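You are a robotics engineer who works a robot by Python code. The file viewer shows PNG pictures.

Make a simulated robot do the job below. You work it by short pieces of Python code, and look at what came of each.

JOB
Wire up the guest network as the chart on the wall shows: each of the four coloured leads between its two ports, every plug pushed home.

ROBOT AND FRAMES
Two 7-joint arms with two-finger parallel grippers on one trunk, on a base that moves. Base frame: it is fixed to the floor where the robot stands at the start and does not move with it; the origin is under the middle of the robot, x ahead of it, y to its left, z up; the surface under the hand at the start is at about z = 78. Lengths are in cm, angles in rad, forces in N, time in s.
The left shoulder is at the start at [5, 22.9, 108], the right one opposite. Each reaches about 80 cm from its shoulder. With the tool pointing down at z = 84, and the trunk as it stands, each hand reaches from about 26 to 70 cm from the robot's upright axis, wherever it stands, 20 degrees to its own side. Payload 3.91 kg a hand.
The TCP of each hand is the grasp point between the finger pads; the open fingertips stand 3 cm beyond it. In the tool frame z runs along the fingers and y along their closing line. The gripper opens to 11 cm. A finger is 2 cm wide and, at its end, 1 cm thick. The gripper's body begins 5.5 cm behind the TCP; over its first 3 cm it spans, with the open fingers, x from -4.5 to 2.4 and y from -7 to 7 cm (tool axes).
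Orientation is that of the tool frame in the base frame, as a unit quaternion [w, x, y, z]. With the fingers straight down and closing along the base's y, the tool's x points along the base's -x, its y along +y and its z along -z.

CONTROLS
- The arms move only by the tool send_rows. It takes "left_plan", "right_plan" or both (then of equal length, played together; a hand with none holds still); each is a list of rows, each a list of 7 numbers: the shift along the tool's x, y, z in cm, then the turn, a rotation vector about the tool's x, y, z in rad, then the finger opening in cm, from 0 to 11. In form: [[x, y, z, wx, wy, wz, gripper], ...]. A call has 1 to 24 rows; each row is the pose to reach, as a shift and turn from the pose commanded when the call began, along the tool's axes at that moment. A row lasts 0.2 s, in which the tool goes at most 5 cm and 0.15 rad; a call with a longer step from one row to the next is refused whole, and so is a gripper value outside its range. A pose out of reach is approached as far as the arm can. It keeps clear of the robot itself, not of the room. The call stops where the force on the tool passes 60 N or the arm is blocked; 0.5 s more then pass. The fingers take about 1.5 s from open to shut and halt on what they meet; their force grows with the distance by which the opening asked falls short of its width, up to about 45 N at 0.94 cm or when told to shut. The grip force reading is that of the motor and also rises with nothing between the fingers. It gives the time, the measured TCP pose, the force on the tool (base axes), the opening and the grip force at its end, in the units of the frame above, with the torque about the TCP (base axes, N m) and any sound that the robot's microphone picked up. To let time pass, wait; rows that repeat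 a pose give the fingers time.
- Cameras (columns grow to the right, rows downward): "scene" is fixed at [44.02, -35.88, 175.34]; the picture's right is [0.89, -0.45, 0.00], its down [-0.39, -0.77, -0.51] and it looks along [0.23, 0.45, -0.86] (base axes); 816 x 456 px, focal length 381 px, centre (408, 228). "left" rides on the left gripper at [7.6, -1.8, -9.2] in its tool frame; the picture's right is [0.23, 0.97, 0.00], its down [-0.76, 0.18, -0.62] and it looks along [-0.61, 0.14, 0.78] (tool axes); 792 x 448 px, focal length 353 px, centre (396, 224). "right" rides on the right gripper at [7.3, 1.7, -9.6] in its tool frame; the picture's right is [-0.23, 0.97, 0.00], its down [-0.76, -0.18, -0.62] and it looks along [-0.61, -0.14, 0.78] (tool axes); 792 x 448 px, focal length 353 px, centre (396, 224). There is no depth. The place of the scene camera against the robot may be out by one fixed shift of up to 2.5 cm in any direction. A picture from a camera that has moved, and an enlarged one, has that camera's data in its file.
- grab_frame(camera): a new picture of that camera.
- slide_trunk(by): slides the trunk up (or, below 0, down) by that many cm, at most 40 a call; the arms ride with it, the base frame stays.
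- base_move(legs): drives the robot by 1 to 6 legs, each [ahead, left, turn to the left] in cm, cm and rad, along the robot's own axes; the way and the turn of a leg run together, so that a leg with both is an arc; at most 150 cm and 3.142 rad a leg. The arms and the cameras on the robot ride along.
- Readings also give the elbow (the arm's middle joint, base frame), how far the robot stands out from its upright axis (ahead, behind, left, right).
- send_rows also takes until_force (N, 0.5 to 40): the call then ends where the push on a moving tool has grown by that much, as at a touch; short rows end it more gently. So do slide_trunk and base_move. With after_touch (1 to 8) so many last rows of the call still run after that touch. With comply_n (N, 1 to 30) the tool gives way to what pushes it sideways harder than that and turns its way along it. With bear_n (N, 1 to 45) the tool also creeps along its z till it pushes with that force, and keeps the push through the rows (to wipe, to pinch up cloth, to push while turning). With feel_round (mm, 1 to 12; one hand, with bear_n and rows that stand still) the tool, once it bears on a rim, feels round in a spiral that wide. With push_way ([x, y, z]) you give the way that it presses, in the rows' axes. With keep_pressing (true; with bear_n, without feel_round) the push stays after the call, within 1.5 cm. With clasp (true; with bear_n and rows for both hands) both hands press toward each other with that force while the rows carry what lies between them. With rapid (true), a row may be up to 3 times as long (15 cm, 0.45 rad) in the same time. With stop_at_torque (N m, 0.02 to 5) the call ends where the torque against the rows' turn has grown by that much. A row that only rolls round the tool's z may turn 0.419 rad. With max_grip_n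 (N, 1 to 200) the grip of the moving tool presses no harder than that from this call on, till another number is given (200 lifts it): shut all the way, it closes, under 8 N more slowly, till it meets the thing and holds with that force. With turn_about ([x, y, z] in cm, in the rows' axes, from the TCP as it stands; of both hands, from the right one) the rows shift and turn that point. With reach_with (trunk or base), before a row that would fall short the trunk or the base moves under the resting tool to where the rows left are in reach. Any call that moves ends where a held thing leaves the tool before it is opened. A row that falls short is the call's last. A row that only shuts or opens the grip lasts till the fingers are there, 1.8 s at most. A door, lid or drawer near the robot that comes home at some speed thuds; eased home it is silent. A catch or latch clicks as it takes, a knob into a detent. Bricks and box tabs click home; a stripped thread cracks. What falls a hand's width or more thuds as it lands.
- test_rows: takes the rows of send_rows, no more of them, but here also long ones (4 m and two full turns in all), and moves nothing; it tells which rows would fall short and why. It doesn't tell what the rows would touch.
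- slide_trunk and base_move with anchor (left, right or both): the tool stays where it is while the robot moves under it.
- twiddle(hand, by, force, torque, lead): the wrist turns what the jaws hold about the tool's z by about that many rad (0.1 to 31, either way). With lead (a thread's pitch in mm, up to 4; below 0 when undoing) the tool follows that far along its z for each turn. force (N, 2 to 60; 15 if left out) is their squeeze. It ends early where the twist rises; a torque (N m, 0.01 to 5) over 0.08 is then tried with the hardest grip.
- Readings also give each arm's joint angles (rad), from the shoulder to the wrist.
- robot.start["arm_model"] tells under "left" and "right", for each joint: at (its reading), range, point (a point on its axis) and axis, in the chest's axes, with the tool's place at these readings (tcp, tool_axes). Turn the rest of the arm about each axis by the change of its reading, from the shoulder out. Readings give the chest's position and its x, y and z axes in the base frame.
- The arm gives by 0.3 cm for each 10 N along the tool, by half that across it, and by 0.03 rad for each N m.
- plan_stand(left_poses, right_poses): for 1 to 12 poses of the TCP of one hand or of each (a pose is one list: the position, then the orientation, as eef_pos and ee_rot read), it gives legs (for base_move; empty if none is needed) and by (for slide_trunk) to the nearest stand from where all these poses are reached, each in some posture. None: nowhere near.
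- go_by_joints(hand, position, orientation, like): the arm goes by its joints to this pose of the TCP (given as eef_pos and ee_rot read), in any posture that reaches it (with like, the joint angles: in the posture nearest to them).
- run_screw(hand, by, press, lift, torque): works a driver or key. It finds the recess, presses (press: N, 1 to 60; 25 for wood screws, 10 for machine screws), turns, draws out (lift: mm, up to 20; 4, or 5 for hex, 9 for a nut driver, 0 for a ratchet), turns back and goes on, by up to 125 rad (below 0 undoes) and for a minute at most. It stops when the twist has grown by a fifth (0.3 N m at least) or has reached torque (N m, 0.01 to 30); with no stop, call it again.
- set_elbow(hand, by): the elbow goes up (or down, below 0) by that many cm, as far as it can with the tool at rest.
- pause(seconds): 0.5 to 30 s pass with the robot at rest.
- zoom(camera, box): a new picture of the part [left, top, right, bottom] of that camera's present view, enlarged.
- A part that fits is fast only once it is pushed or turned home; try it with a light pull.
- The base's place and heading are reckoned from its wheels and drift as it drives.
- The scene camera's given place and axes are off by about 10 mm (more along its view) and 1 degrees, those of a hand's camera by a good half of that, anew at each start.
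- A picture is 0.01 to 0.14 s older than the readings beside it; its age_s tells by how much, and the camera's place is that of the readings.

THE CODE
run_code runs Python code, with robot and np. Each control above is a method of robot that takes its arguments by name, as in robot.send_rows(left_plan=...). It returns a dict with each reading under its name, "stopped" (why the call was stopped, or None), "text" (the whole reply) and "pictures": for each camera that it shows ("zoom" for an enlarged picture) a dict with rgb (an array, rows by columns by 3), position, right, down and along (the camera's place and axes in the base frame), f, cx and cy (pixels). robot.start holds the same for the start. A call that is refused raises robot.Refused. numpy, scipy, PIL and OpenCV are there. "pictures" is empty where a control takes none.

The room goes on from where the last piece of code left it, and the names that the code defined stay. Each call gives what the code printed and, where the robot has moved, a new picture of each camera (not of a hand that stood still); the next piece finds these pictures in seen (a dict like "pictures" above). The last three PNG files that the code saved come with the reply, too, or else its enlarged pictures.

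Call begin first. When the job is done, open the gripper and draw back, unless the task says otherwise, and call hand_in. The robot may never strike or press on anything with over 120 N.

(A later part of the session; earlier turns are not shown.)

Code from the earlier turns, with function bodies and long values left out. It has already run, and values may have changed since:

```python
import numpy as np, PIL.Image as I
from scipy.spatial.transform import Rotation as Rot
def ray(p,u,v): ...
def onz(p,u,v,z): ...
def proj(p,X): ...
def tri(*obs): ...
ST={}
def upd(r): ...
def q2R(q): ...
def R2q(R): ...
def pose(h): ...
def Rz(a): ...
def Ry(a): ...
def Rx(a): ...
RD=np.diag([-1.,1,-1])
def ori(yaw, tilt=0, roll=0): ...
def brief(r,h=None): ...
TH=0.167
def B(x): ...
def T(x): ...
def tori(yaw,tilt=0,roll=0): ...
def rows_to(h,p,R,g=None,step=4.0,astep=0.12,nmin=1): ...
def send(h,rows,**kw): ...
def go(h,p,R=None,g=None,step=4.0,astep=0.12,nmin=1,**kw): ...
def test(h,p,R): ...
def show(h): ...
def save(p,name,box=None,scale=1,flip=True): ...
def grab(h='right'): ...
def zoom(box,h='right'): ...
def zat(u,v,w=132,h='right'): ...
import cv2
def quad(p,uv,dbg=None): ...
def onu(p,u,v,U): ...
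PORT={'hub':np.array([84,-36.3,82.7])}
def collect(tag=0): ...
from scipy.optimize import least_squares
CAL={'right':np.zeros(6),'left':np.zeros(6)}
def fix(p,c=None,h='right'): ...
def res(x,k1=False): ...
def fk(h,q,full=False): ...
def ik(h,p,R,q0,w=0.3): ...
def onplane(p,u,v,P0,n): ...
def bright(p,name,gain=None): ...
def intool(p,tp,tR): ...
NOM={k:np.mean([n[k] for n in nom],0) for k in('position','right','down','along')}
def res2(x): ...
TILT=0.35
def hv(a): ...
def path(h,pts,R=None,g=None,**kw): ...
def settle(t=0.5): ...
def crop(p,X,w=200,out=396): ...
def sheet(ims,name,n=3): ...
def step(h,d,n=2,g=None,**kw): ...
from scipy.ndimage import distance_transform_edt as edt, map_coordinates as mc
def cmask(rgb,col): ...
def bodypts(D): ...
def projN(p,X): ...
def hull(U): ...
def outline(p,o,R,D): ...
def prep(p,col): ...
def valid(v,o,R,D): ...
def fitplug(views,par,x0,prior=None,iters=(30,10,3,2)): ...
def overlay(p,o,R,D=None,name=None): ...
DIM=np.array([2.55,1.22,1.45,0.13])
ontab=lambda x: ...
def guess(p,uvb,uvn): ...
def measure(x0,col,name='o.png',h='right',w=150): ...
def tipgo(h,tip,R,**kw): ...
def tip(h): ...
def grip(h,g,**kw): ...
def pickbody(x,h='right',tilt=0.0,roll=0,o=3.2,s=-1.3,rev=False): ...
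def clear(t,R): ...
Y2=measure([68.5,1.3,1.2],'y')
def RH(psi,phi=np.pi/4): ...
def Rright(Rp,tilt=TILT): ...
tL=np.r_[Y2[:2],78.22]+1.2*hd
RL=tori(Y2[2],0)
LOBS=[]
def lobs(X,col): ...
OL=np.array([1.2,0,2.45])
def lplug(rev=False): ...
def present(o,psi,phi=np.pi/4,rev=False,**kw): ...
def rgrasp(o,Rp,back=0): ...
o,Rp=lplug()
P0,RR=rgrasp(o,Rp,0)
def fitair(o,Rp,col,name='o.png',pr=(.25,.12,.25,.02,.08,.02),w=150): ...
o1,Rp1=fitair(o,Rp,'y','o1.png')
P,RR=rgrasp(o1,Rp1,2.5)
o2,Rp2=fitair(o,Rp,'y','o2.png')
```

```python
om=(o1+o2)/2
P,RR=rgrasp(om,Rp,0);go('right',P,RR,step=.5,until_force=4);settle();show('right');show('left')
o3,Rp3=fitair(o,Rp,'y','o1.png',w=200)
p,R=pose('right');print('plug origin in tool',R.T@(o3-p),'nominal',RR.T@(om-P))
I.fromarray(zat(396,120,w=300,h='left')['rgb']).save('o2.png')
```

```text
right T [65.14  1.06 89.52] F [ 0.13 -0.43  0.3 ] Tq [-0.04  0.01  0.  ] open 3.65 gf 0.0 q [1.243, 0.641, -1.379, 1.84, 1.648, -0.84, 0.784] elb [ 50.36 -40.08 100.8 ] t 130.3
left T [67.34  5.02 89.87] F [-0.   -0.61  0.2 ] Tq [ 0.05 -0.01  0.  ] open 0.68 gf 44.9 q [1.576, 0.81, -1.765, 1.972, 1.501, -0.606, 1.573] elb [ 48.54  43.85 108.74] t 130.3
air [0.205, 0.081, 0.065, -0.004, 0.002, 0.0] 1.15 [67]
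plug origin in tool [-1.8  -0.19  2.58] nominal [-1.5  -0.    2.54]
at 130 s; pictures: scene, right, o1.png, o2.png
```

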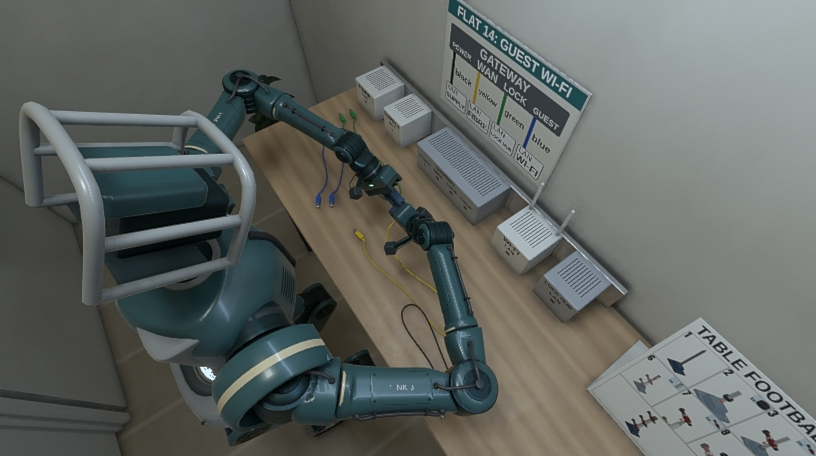

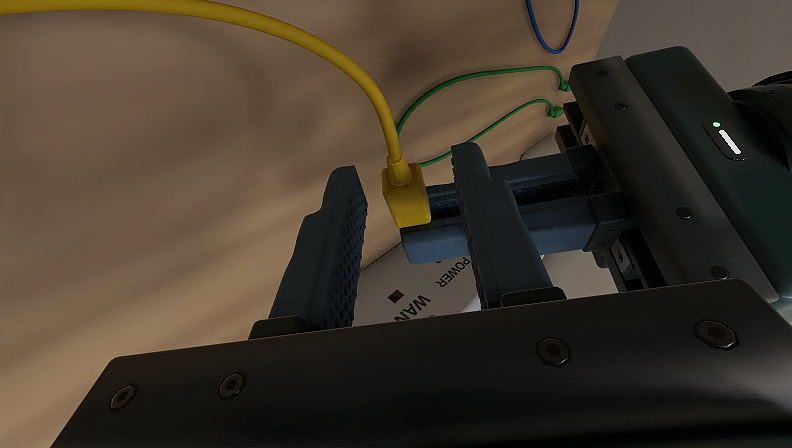

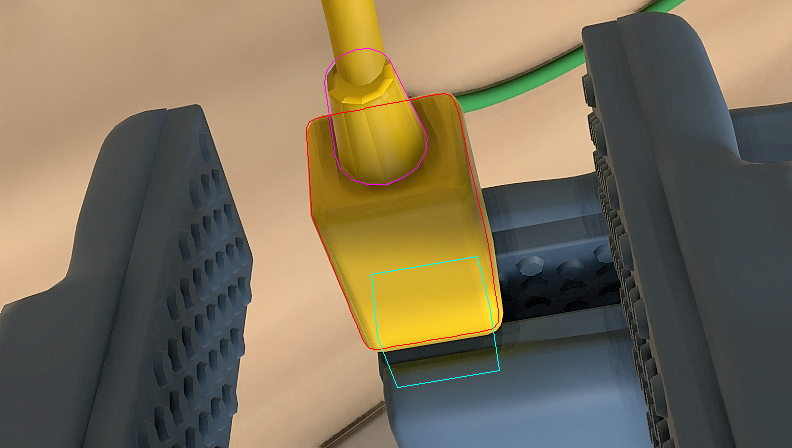

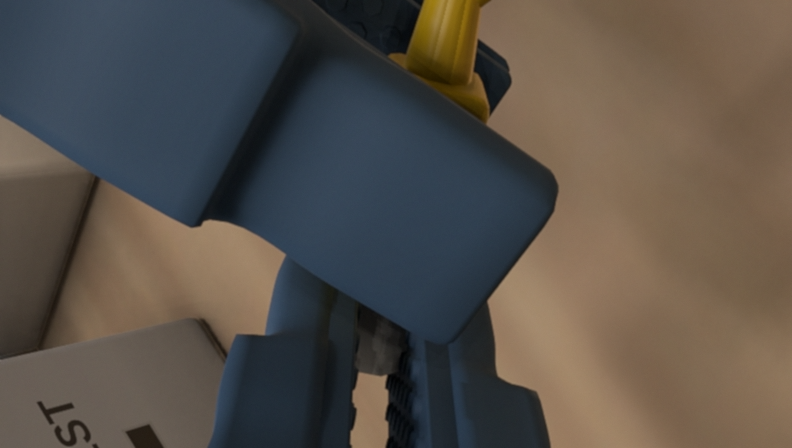

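```python
def toolcam(z): return fix(dict(NOM,f=z['f'],cx=z['cx'],cy=z['cy'],rgb=z['rgb']))
RPT=(Rx(np.pi/2)@Ry(-TILT)@RD).T      # plug axes in the right tool's frame
OPT=np.array([-1.5,0,2.54])
def fittool(col,name='o.png',o0=None,pr=(.2,.25,.2,.02,.02,.03)):
    o0=OPT if o0 is None else o0
    z=toolcam(zoom([330,130,490,220+20]))
    par=lambda x:(o0+x[:3],RPT@Rot.from_rotvec(x[3:]).as_matrix(),DIM)
    x,e,n=fitplug([prep(z,col)],par,np.zeros(6),prior=np.array(pr)/2);overlay(z,*par(x),name);print('in tool',par(x)[0].round(3).tolist(),x[3:].round(3).tolist(),round(e,2),n)
    return par(x)[:2]
ot,Rt=fittool('y','o1.png')
d=ot-OPT;send('right',[[float(d[0]*.7),float(d[1]),0,0,0,0,3.6]]*2)
grip('right',0);settle();show('right');show('left')
ot,Rt=fittool('y','o1.png')
grip('left',3.0);send('left',[[-.3,0,-1.5,0,0,0,3],[-.6,0,-3,0,0,0,3],[-1,0,-6,0,0,0,3],[-1,0,-9,0,0,0,3]])
ot,Rt=fittool('y','o2.png');show('right')
```

```text
in tool [-1.691, -0.124, 2.72] [-0.007, 0.004, -0.001] 0.91 [72]
right open 1.38 gf 45.2
right T [65.57  1.03 89.53] F [0.12 1.91 1.4 ] Tq [ 0.07 -0.02 -0.01] open 1.38 gf 44.6 q [1.241, 0.641, -1.379, 1.836, 1.642, -0.834, 0.787] elb [ 50.82 -40.07 100.84] t 132.1
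left T [67.37  4.99 89.74] F [ 0.44 -1.6  -1.4 ] Tq [ 0.02 -0.03  0.06] open 0.68 gf 44.9 q [1.576, 0.81, -1.765, 1.97, 1.499, -0.606, 1.574] elb [ 48.79  43.65 108.55] t 132.1
in tool [-1.473, -0.012, 2.61] [-0.016, 0.009, -0.002] 2.26 [34]
left open 2.96 gf 0.1
in tool [-1.493, -0.013, 2.642] [-0.015, 0.01, -0.004] 1.88 [50]
right T [65.6   1.   89.49] F [-0.17 -0.38  0.5 ] Tq [-0.01  0.    0.04] open 1.38 gf 44.9 q [1.241, 0.641, -1.381, 1.836, 1.641, -0.836, 0.789] elb [ 50.79 -39.78 100.77] t 134.2
at 134 s; pictures: scene, right, left, o1.png, o2.png
```

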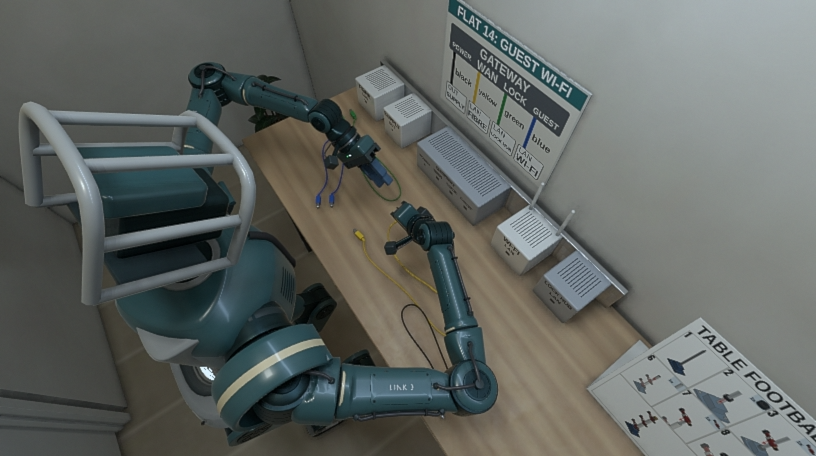

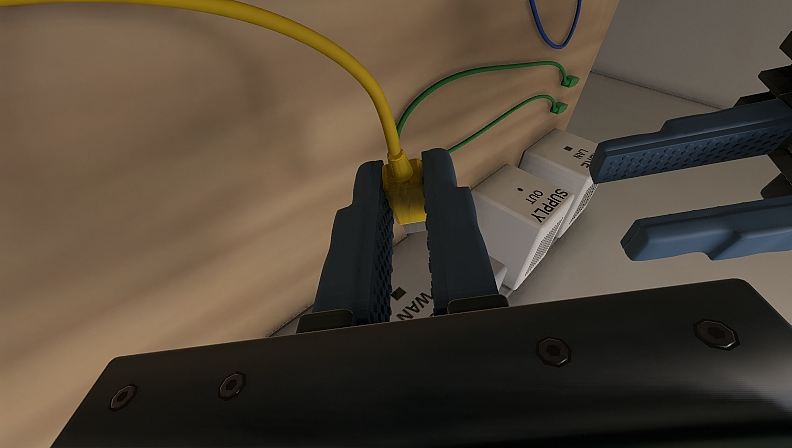

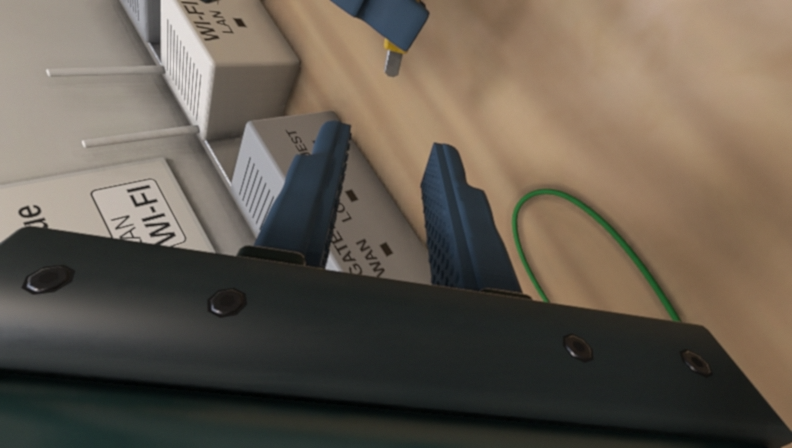

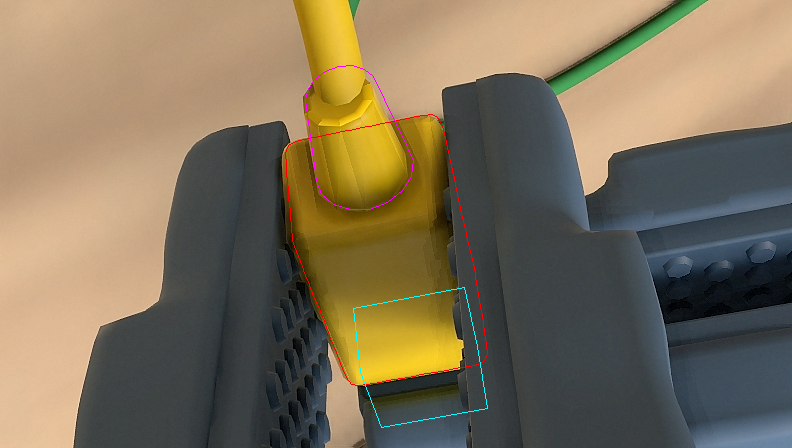

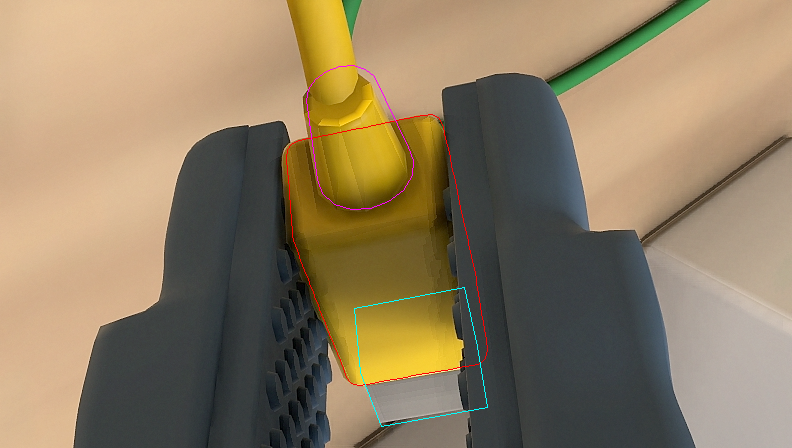

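```python
I.fromarray(zat(392,45,w=132,h='left')['rgb']).save('o1.png')
go('left',B([70,26,88]),tori(-0.9,0.7),g=8)
PYAW=-0.012
def portpose(X,gap,ot=None,Rt=None):
    ot=OT if ot is None else ot; Rt=RTT if Rt is None else Rt
    Rp=Rz(TH+PYAW)@Rx(-np.pi/2); R=Rp@Rt.T
    return B(X)-Rp[:,0]*(gap+1.35)-R@ot,R
OT=np.array([ot[0],0,ot[2]]);RTT=RPT
P,R=portpose(PORT['wan'],2.5);print(T(P),np.round(R-tori(PYAW,TILT),3).max());print(test('right',P,R),test('right',*portpose(PORT['wan'],-2)))
go('right',P+B([-3,-2,2]),R,step=2.5,astep=.1);go('right',P,R,step=1.5);settle();show('right')
p=fix(grab());print(proj(p,B(PORT['wan'])));I.fromarray(zoom([330,170,490,280])['rgb']).save('o2.png')
```

```text
[78.07  9.7  84.82] 0.0
every row is in reach every row is in reach
right T [77.91  9.72 84.77] F [ 0.34 -0.36 -0.2 ] Tq [-0.   -0.03 -0.01] open 1.38 gf 45.5 q [1.48, -0.176, -1.677, 0.909, 1.229, -1.299, 1.166] elb [ 55.91 -15.76 106.49] t 140.8
[426.43 252.62]
at 141 s; pictures: scene, right, left, o1.png, o2.png
```

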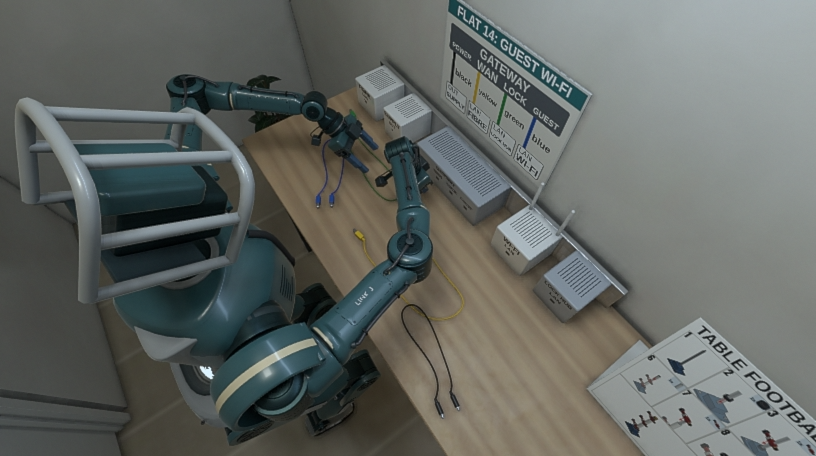

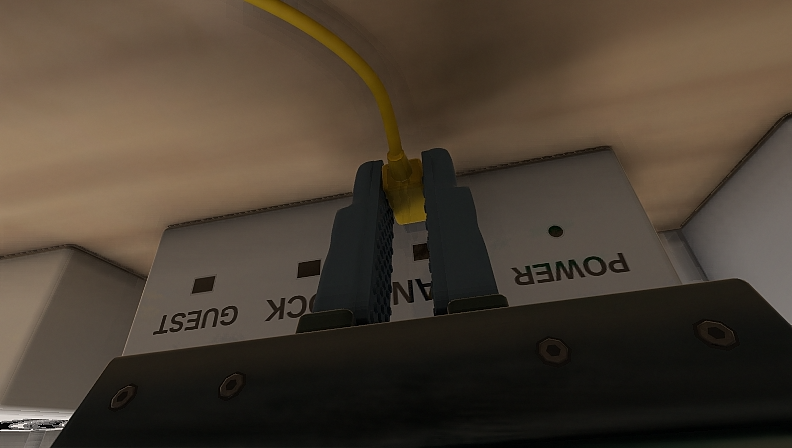

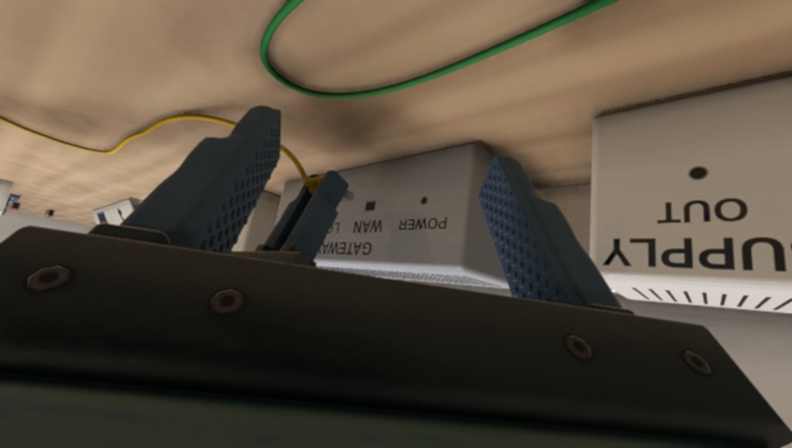

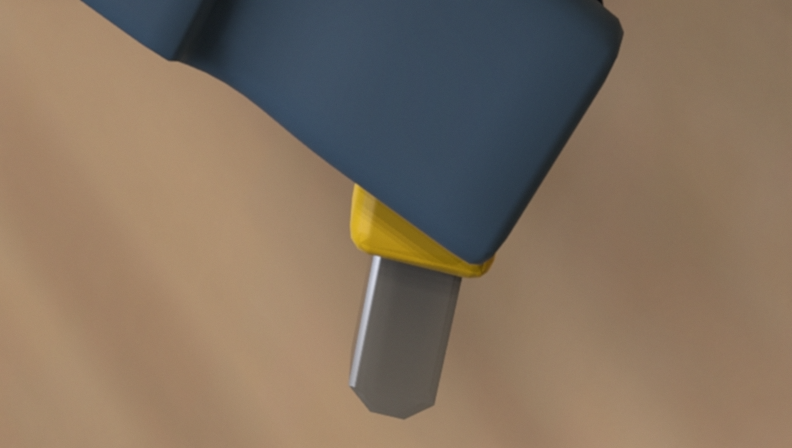

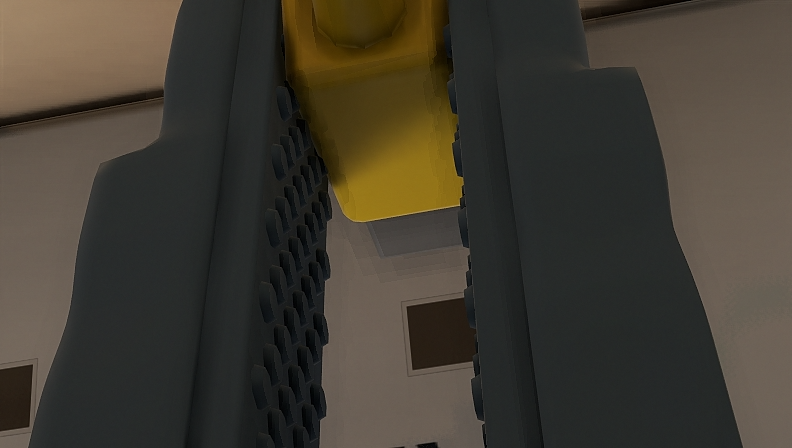

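```python
def portoff(X,name='o.png',rng=0.6,box=(340,180,472,255+0),draw=True):
    tp,tR=pose('right');Rp=Rz(TH+PYAW);f,l,up=(tR.T@Rp).T
    Xt=tR.T@(B(X)-tp);ax=RTT[:,0];tipp=OT+ax*1.35;gap=((Xt-tipp)@f)/(ax@f);C=tipp+ax*gap
    z0=dict(NOM,f=352.8,cx=396,cy=224);u,v=proj(fix(z0),C)
    z=toolcam(zat(u,v,w=132));g=cv2.GaussianBlur(cv2.cvtColor(z['rgb'],cv2.COLOR_RGB2GRAY).astype(np.float32),(0,0),1.2)
    W,H=.655,.455;e=.035
    S_=[((-W,t),(-1,0),1.0) for t in np.linspace(-H*.8,H*.8,12)]+[((t,s*H),(0,s),.6) for s in(-1,1) for t in np.linspace(-W*.85,-W*.1,10)]
    pts=np.array([s[0] for s in S_]);nn=np.array([s[1] for s in S_]);ww=np.array([s[2] for s in S_])
    best=None
    def sc(a,b):
        o=[]
        for sg in(1,-1):
            q=pts+[a,b]+sg*e*nn;U=projN(z,C+q[:,:1]*l+q[:,1:]*up)-.5;o.append(mc(g,[U[:,1],U[:,0]],order=1,mode='nearest'))
        return (np.sqrt(np.clip(o[0]-o[1],0,25))*ww).sum()
    G=np.arange(-rng,rng+.001,.03);M=np.array([[sc(a,b) for b in G] for a in G]);i,j=np.unravel_index(M.argmax(),M.shape)
    G2=np.arange(-.06,.061,.01);M2=np.array([[sc(G[i]+a,G[j]+b) for b in G2] for a in G2]);w=np.clip(M2-.93*M2.max(),0,None)
    a=G[i]+(w.sum(1)@G2)/w.sum();b=G[j]+(w.sum(0)@G2)/w.sum()
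    if draw:
        im=np.array(overlay(z,OT,RTT))
        for (aa,bb,w_,h_),c in[((a,b,W,H),(0,255,0)),((0,0,.585,.4),(255,255,255))]:
            q=np.array([[aa+sx*w_,bb+sy*h_] for sx,sy in[(-1,-1),(1,-1),(1,1),(-1,1)]]);cv2.polylines(im,[np.round(projN(z,C+q[:,:1]*l+q[:,1:]*up)-.5).astype(np.int32)],True,c,1)
        I.fromarray(im).save(name)
    print('gap %.2f port left %.2f up %.2f score %.0f | by pose: left %.2f up %.2f | ang'%(gap,a,b,M2.max(),(Xt-C)@l,(Xt-C)@up),Rot.from_matrix((tR@RTT@Rx(np.pi/2)).T@Rp).as_rotvec().round(3).tolist())
    return gap,a,b
gap,a,b=portoff(PORT['wan'],'o1.png')
step('right',[gap-1.3,a,b],3);settle()
gap,a,b=portoff(PORT['wan'],'o2.png')
I.fromarray(zat(360,203,w=132,h='left')['rgb']).rotate(180).save('o3.png')
```

```text
gap 2.66 port left -0.09 up -0.10 score 120 | by pose: left -0.01 up 0.04 | ang [0.003, 0.001, 0.001]
gap 1.32 port left 0.02 up -0.03 score 120 | by pose: left 0.12 up 0.11 | ang [0.003, 0.001, 0.001]
at 142 s; pictures: scene, right, o1.png, o2.png, o3.png
```

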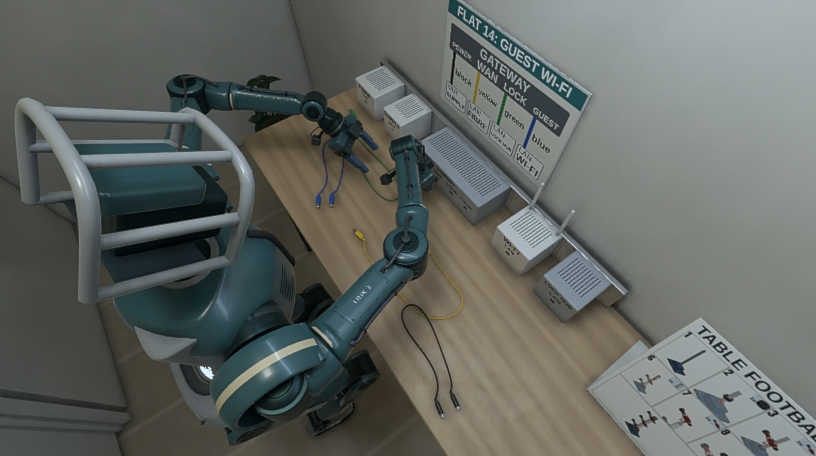

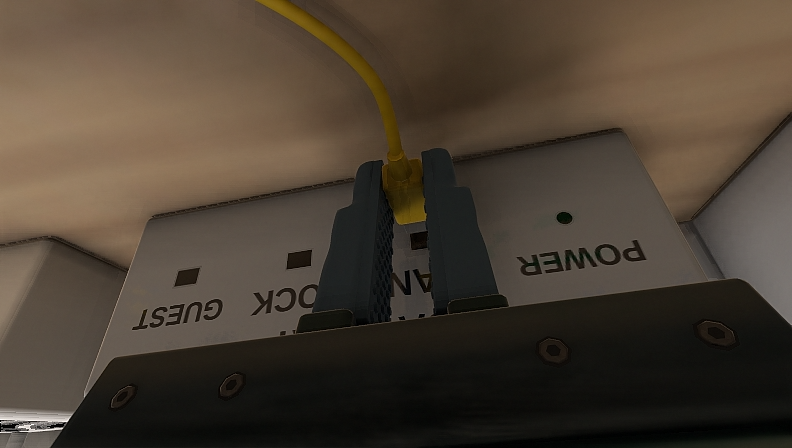

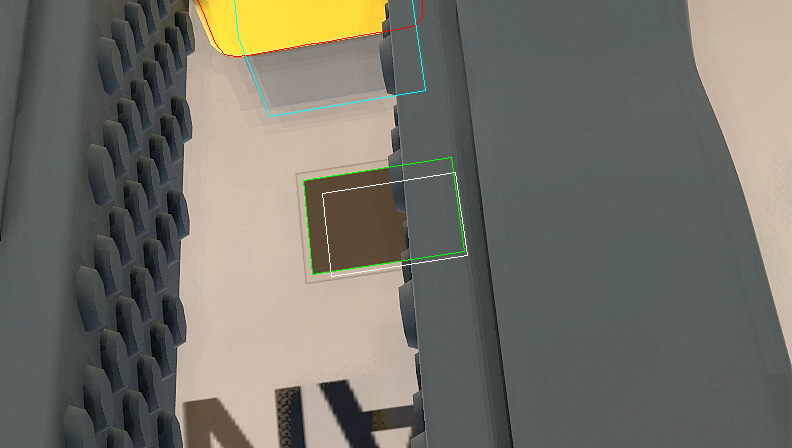

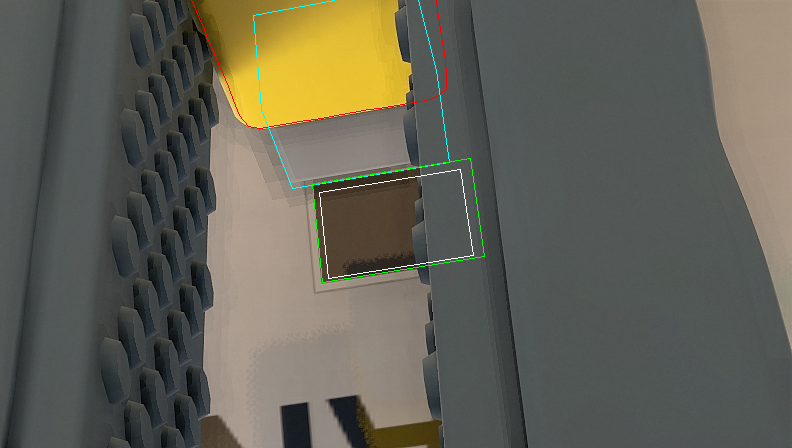

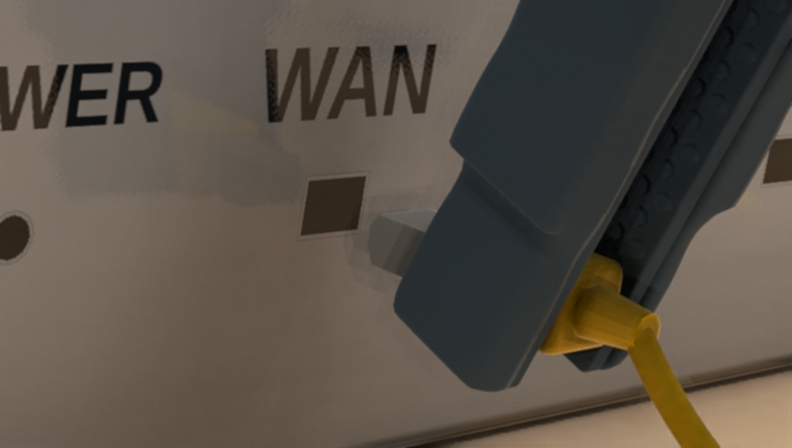

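```python
def depth(X):
    tp,tR=pose('right');return (T(tp+tR@(OT+RTT[:,0]*1.35))-X)
def sounds(r): return [l for l in r['text'].split('\n') if any(k in l.lower() for k in('sound','click','heard','thud','felt','feel','microph'))]
fw=np.array([np.cos(PYAW),np.sin(PYAW),0])
r=step('right',fw*1.0+[0,.02,-.03],5,until_force=4);settle();print(depth(PORT['wan']))
for i in range(3):
    r=step('right',fw*0.5,5,until_force=6);r2=settle();print(depth(PORT['wan']),T(ST['right_force']),sounds(r))
    if r['stopped']: break
I.fromarray(zat(365,203,w=132,h='left')['rgb']).rotate(180).save('o3.png');bright(zoom([340,170,472,245]),'o2.png')
```

```text
[-0.28 -0.08 -0.19]
[ 0.19 -0.09 -0.14] [-1.84  1.73  0.  ] []
[ 0.69 -0.18 -0.13] [-4.14 -0.52  0.5 ] []
STOPPED: stopped in row 5 (right hand): the force on the tool changed by as much as was asked; the commanded pose now lies on the row's line, as far along as the tool got
[ 1.   -0.18 -0.04] [-0.23 -0.77  2.3 ] []
at 150 s; pictures: scene, right, o3.png, o2.png
```

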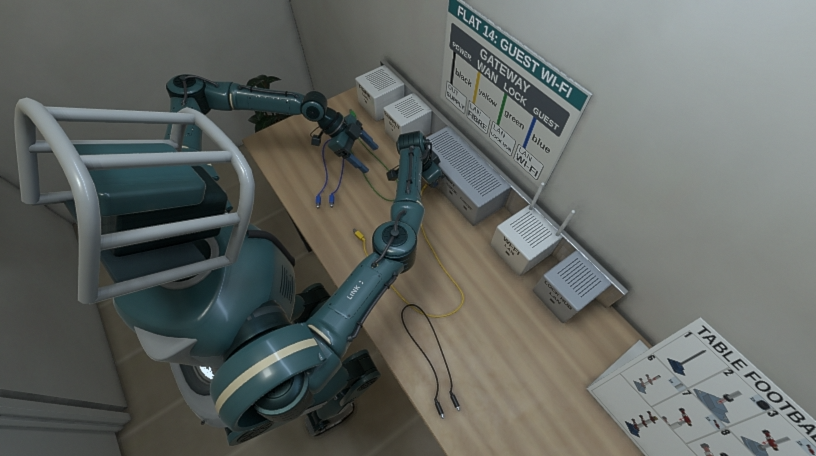

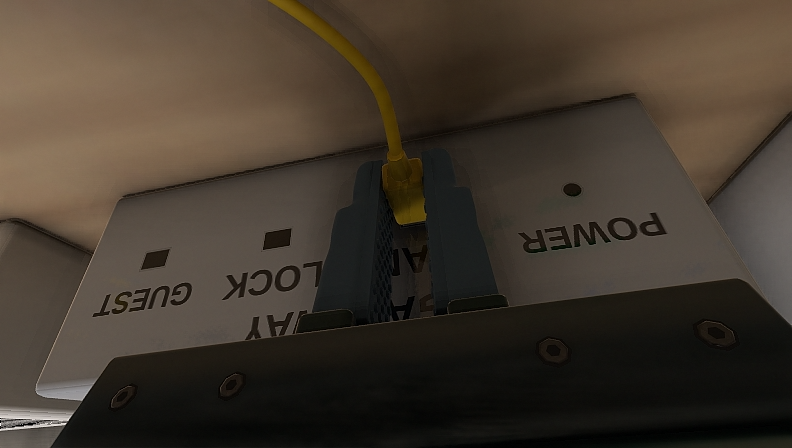

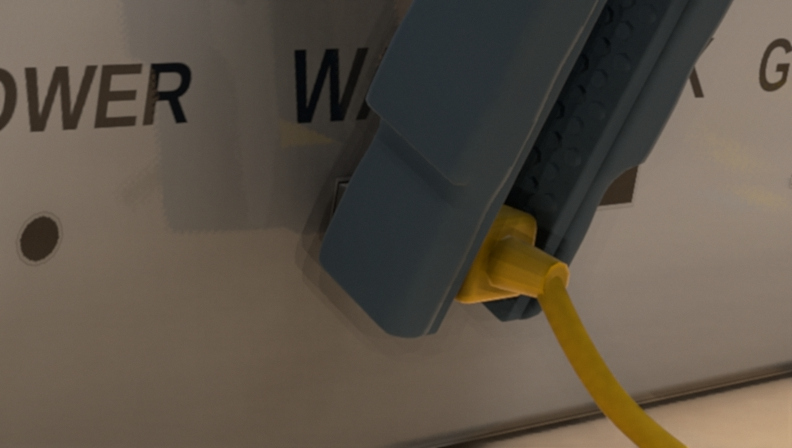

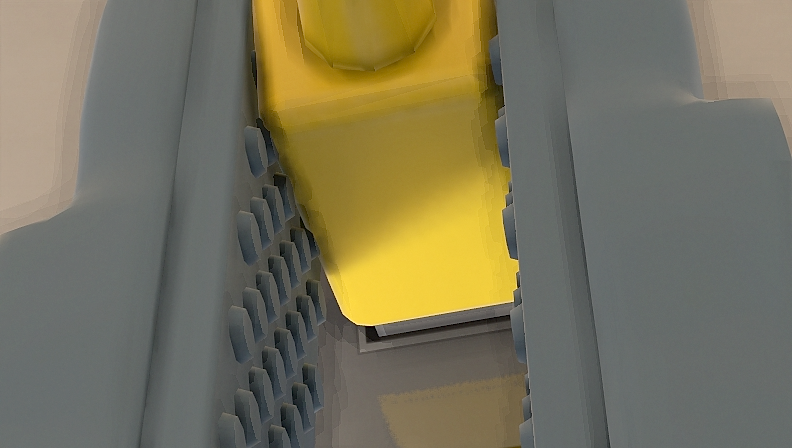

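```python
r=step('right',fw*0.9,9,until_force=18);print(r['text']);settle();print(depth(PORT['wan']),T(ST['right_force']))
I.fromarray(zat(365,203,w=132,h='left')['rgb']).rotate(180).save('o3.png');bright(zoom([340,170,472,245]),'o2.png')
```

```text
clock: 152.6
left_eef_pos: [64.62, 37.17, 88.26]
left_ee_rot: [0.319, 0.337, 0.877, -0.125]
left_force: [0.1, -0.6, -0.1]
left_torque: [-0.02, 0.01, 0.01]
left_opening: 8.0
left_gripper_force: 0.0
left_joint angles: [1.438, 1.251, -1.628, 1.876, 1.73, -0.744, -0.391]
left_elbow: [28.38, 57.33, 107.52]
right_eef_pos: [79.25, 22.98, 84.82]
right_ee_rot: [0.169, -0.073, 0.983, 0.009]
right_force: [-12.0, -5.6, 1.6]
right_torque: [-0.09, 0.14, -0.1]
right_opening: 1.38
right_gripper_force: 45.3
right_joint angles: [1.45, -0.34, -1.627, 0.489, 1.257, -1.251, 0.908]
right_elbow: [55.65, -1.85, 105.99]
right joints allow a turn about the tool's z of: [2.094, -3.84]
trunk travel left (down, up): [-31.4, 18.9]
robot x, y, heading: [20.49, 3.1, 0.166]
stands out: [63.4, 29.5, 57.9, 29.5]
chest position: [20.45, 3.33, 109.41]
chest axes: [[0.9864, 0.1645, 0.0016], [-0.1645, 0.9864, 0.0004], [-0.0015, -0.0007, 1.0]]
heard: snap
[ 1.38 -0.23 -0.03] [-13.34  -3.94   2.4 ]
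at 153 s; pictures: scene, right, o3.png, o2.png
```

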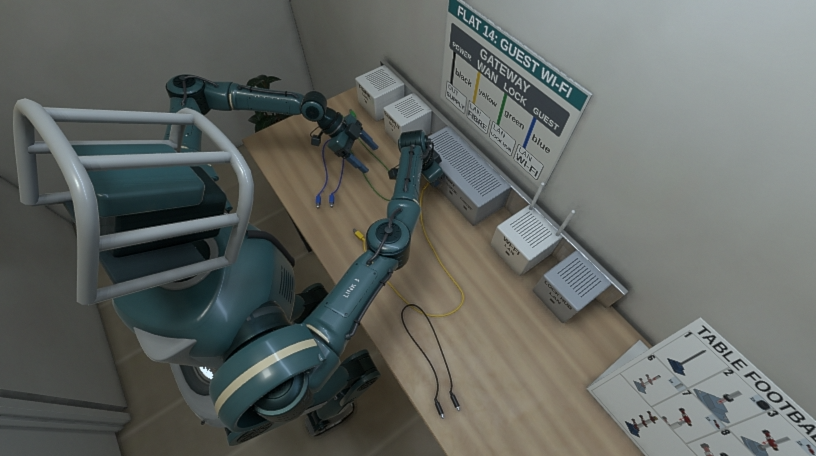

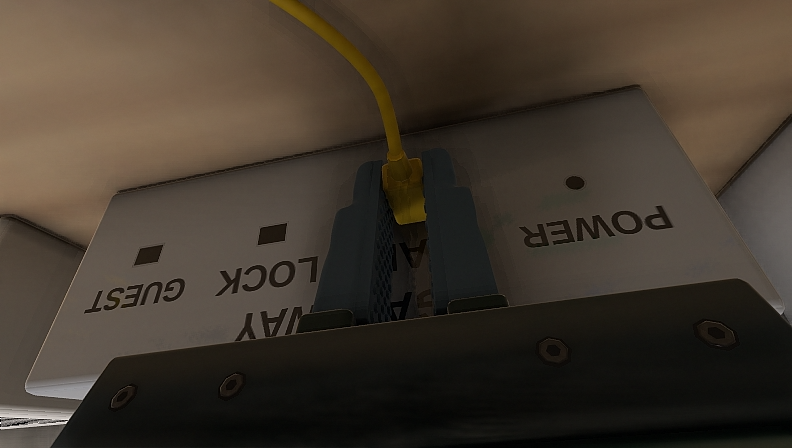

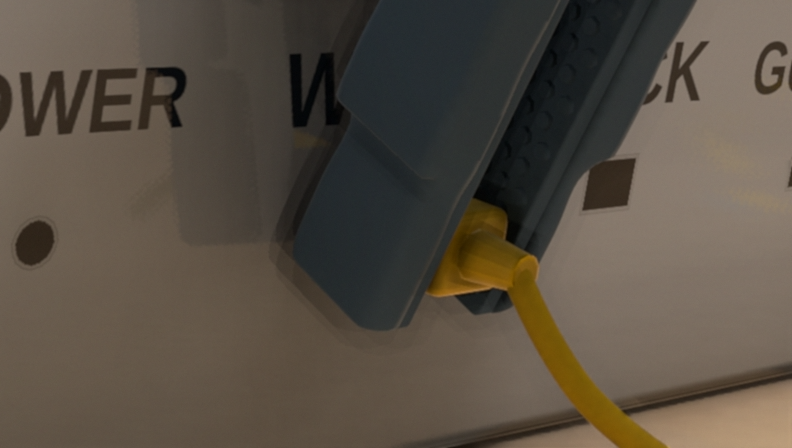

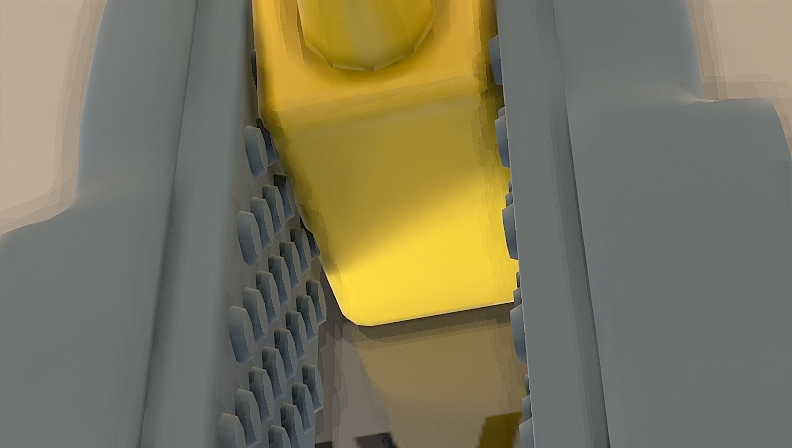

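```python
def sounds(r): return [l for l in r['text'].split('\n') if l.startswith('heard')]
def st(X,r=None):
    r2=settle();print('depth',depth(X),'F',T(ST['right_force']),(sounds(r) if r else [])+sounds(r2));return T(ST['right_force'])
X=PORT['wan']
r=step('right',-fw*0.2+[0,-.05,.03],2);F=st(X,r)
r=step('right',-fw*0.08,2);F=st(X,r)
if F[0]<2.5: r=step('right',-fw*0.08,2);F=st(X,r)
r=step('right',fw*0.35,4,until_force=18);F=st(X,r)
```

```text
depth [ 1.39 -0.22 -0.01] F [-4.7  -0.83  1.  ] []
depth [ 1.39 -0.22 -0.01] F [-5.03 -0.98  0.3 ] []
depth [ 1.39 -0.21 -0.01] F [-1.69  1.4  -0.1 ] []
depth [ 1.39 -0.22 -0.03] F [-10.69  -3.88   2.5 ] []
at 158 s; pictures: scene
```

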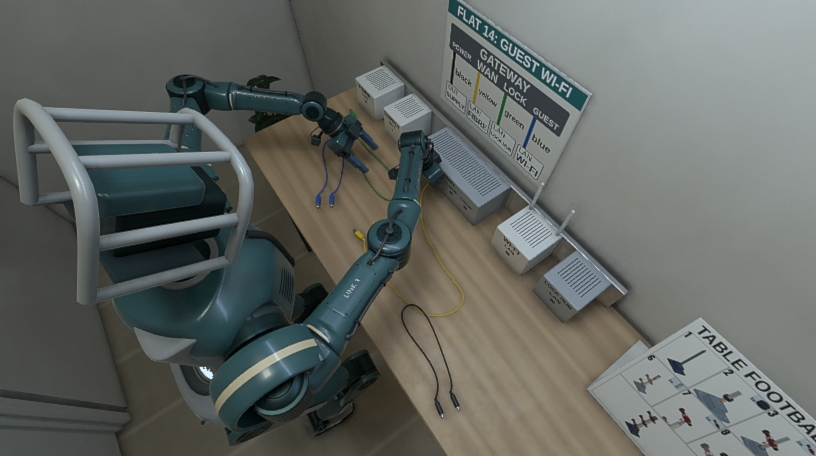

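```python
def pulltest(X,lim=3.5):
    d0=depth(X)[0];F=T(ST['right_force'])
    for i in range(7):
        dx=np.clip((lim+.5-F[0])*0.02,0.06,0.25);r=step('right',-fw*dx,2);F=st(X,r)
        if F[0]>lim or depth(X)[0]<d0-0.3: break
    r=step('right',fw*np.clip((F[0]+5)*0.025,0,.4),3,until_force=15);F=st(X,r)
pulltest(X)
r=grip('right',3.2);print(sounds(r))
send('right',[[0.1,0,-1,0,0,0,3.2],[0.2,0,-3,0,0,0,3.2],[0.5,0,-6,0,0,0,3.2]]);settle();show('right')
I.fromarray(zat(385,203,w=132,h='left')['rgb']).rotate(180).save('o3.png')
```

```text
depth [ 1.39 -0.22 -0.01] F [-6.68 -1.11  0.2 ] []
depth [ 1.39 -0.22 -0.01] F [1.53 2.48 1.8 ] []
depth [ 1.39 -0.22 -0.01] F [ 1.91  2.31 -0.2 ] []
depth [ 1.39 -0.22 -0.01] F [3.72 2.21 0.6 ] []
depth [ 1.39 -0.23 -0.02] F [0.07 2.83 1.  ] []
right open 3.17 gf 0.0
[]
right T [79.38  9.71 90.  ] F [-0.08  0.12 -0.5 ] Tq [-0.02 -0.02 -0.01] open 3.17 gf 0.1 q [1.541, -0.201, -1.58, 0.831, 1.239, -1.377, 1.077] elb [ 55.76 -14.99 108.5 ] t 165.8
at 166 s; pictures: scene, right, o3.png
```

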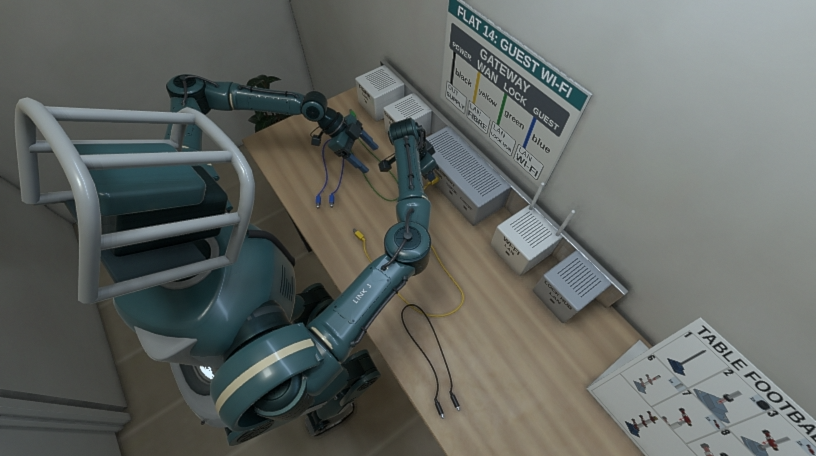

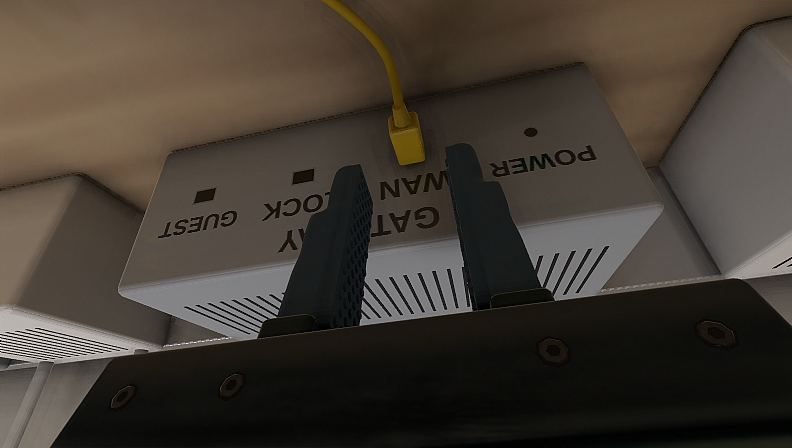

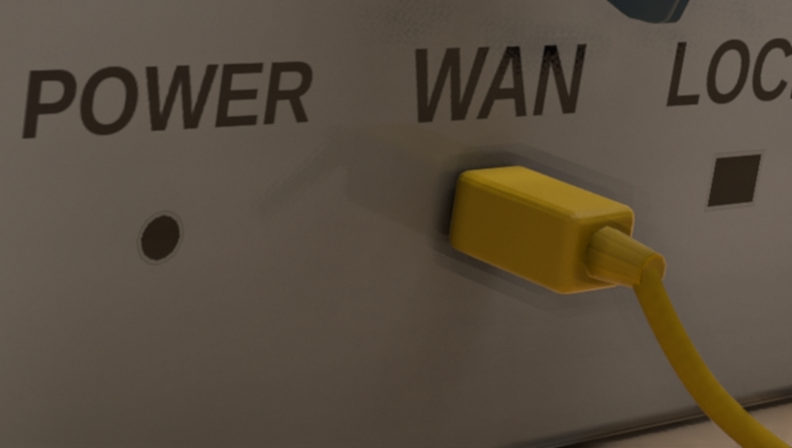

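```python
go('right',B([68,0,94]),tori(0.2,0.35));go('right',B([58,-30,100]),tori(0.3,0.3),g=4)
fmL=np.zeros((448,792),np.uint8)
cv2.fillPoly(fmL,[np.array([(0,205),(35,210),(145,125),(180,122),(210,93),(240,98),(242,155),(172,245),(555,303),(510,200),(530,160),(555,163),(580,207),(605,213),(680,315),(792,400),(792,448),(0,448)])],1)
fmL=cv2.dilate(fmL,np.ones((25,25),np.uint8))
OBSL=[]
def collectL(ns=('guest','lock','wifi','hub')):
    p=grab('left');tp,tR=pose('left');out=[]
    for n in ns:
        X=PORT[n]
        if (B(X)-p['position'])@p['along']<5: continue
        u,v=proj(p,B(X))
        if not(20<u<772 and 20<v<428) or fmL[int(v),int(u)]: continue
        z=zat(u,v,h='left');q=quad(z,proj(z,B(X)))
        if q is None: continue
        c,C=q;s_=p['f']/z['f'];uv=(c-[z['cx'],z['cy']])*s_+[p['cx'],p['cy']]
        OBSL.append(dict(n=n,cam={k:p[k] for k in p if k!='rgb'},uv=uv,tp=tp,tR=tR));out.append((n,np.round(uv-[u,v],1)))
    print(out)
for u,v,z,yaw,tilt,roll in [(72,6,90,-0.3,0.5,0),(75,0,88,0,0.5,0),(75,2,89,0.3,0.3,0),(73,-2,89,-0.5,0.4,0),(74,0,89,0,0.4,-0.35),(74,0,89,0,0.4,0.3),(74,0,89,0,0.05,0),(62,-3,92,-0.3,0.5,0),(66,-6,98,-0.2,0.4,0)]:
    r=go('left',B([u,v,z]),tori(yaw,tilt,roll),g=11)
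    if r['stopped']: break
    settle();collectL()
FzL=[zat(228,125,w=132,h='left'),zat(528,185,w=132,h='left')]
bright(FzL[0],'f0.png');bright(FzL[1],'f1.png');print(ST['left_opening'])
```

```text
[('guest', array([ -9. , -15.2])), ('lock', array([ -6.7, -16.5]))]
[('guest', array([-10.8, -19.8])), ('lock', array([ -7. , -19.4]))]
[('lock', array([ -7.9, -18.2]))]
[('guest', array([ -6.1, -18.4])), ('wifi', array([-11.2, -12.2]))]
[('guest', array([ -6.1, -17.9])), ('lock', array([ -3.4, -17.7])), ('wifi', array([-15. , -18.6]))]
[('guest', array([-10. , -18.7])), ('lock', array([ -6.8, -18.3]))]
[]
[('guest', array([ -3.6, -11.1])), ('lock', array([ -2.4, -12. ])), ('wifi', array([-6.8, -8.3]))]
[('guest', array([ -3.9, -13.6])), ('wifi', array([ -7.6, -11.6]))]
10.99
at 186 s; pictures: scene, right, left, f0.png, f1.png
```

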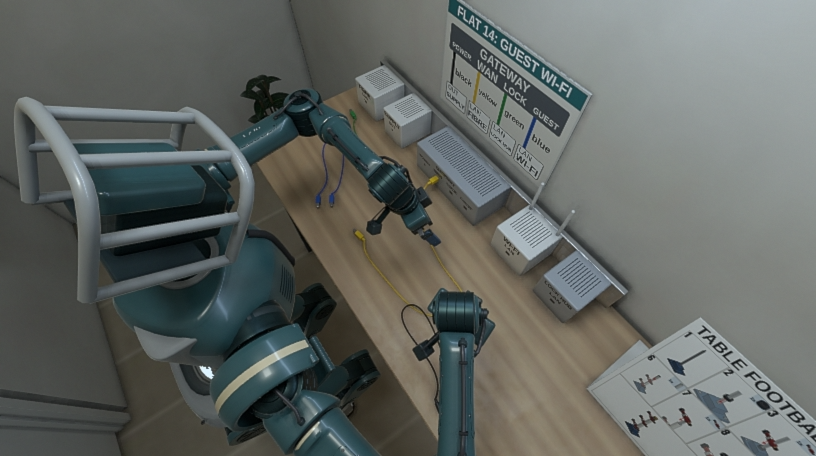

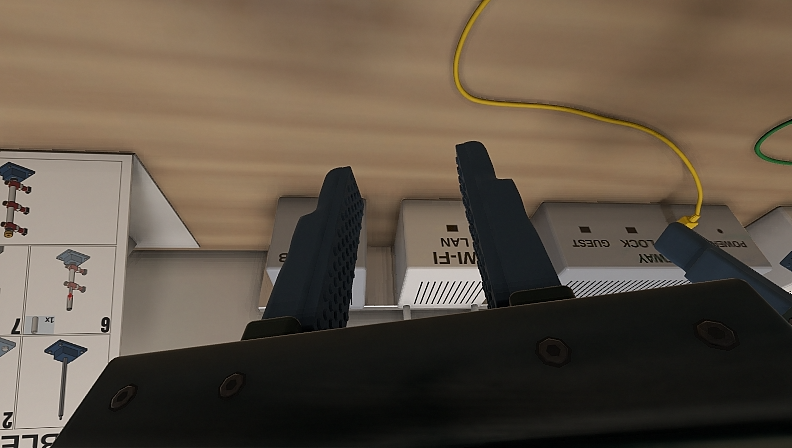

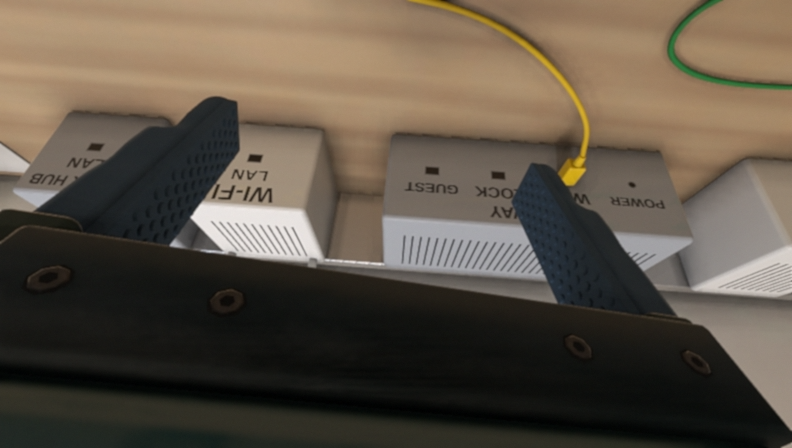

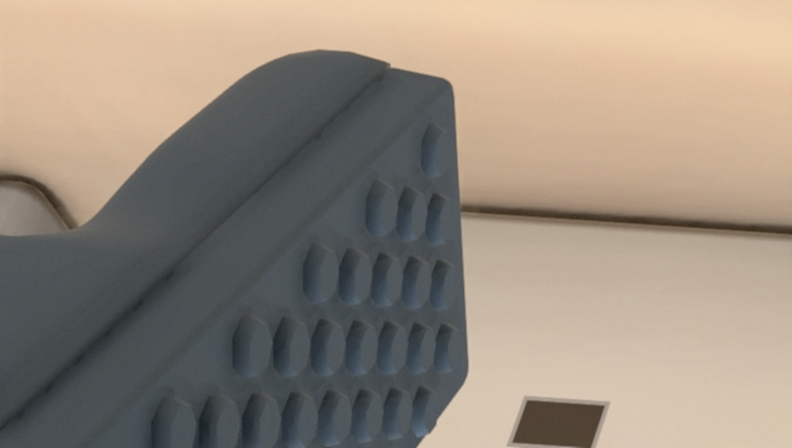

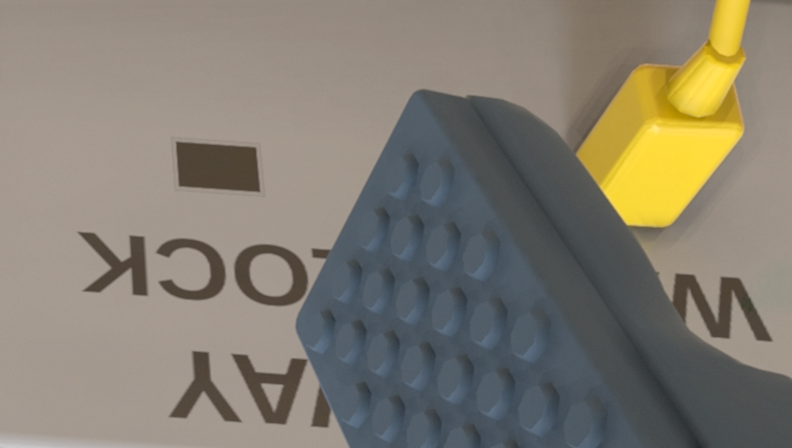

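```python
nomL=[intool(o['cam'],o['tp'],o['tR']) for o in OBSL]
NOML={k:np.mean([n[k] for n in nomL],0) for k in('position','right','down','along')};print({k:v.round(4).tolist() for k,v in NOML.items()})
FTL=[(0,(452,82),1,-1),(0,(468,374),-1,-1),(1,(417,91),1,1),(1,(296,326),-1,1)]
def resL(x):
    out=[]
    for o in OBSL: out+=list(proj(fix(o['cam'],x),B(PORT[o['n']]))-o['uv'])
    for i,uv,sx,sy in FTL:
        p=fix(dict(NOML,f=FzL[i]['f'],cx=FzL[i]['cx'],cy=FzL[i]['cy']),x);out+=list((proj(p,[sx*.96,sy*5.56,2.95])-uv)/6*2)
    return np.array(out)
sl=least_squares(resL,np.zeros(6),loss='soft_l1');print(sl.x.round(4).tolist(),np.std(sl.fun[:-8]),sl.fun[-8:]);CAL['left']=sl.x.copy()
go('left',B([66,25,98]),tori(0.3,0.3));go('left',B([68,44,94]),tori(0.7,0.25));settle();show('left')
```

```text
{'position': [7.5303, -1.8226, -9.124], 'right': [0.2268, 0.974, 0.0002], 'down': [-0.7618, 0.1775, -0.623], 'along': [-0.6068, 0.1411, 0.7822]}
[0.2783, 1.1271, 0.6204, -0.0015, 0.005, 0.0099] 0.8034884739567775 [-0.04 -0.74 -0.26  0.36  0.13 -0.11 -0.57 -0.22]
left T [68.09 44.28 93.85] F [-0.74  0.43 -0.1 ] Tq [ 0.01 -0.02  0.03] open 10.99 gf 0.0 q [1.464, 1.281, -1.354, 1.717, 1.325, -1.578, 1.115] elb [ 36.56  51.78 109.01] t 190.4
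at 190 s; pictures: scene, left
```

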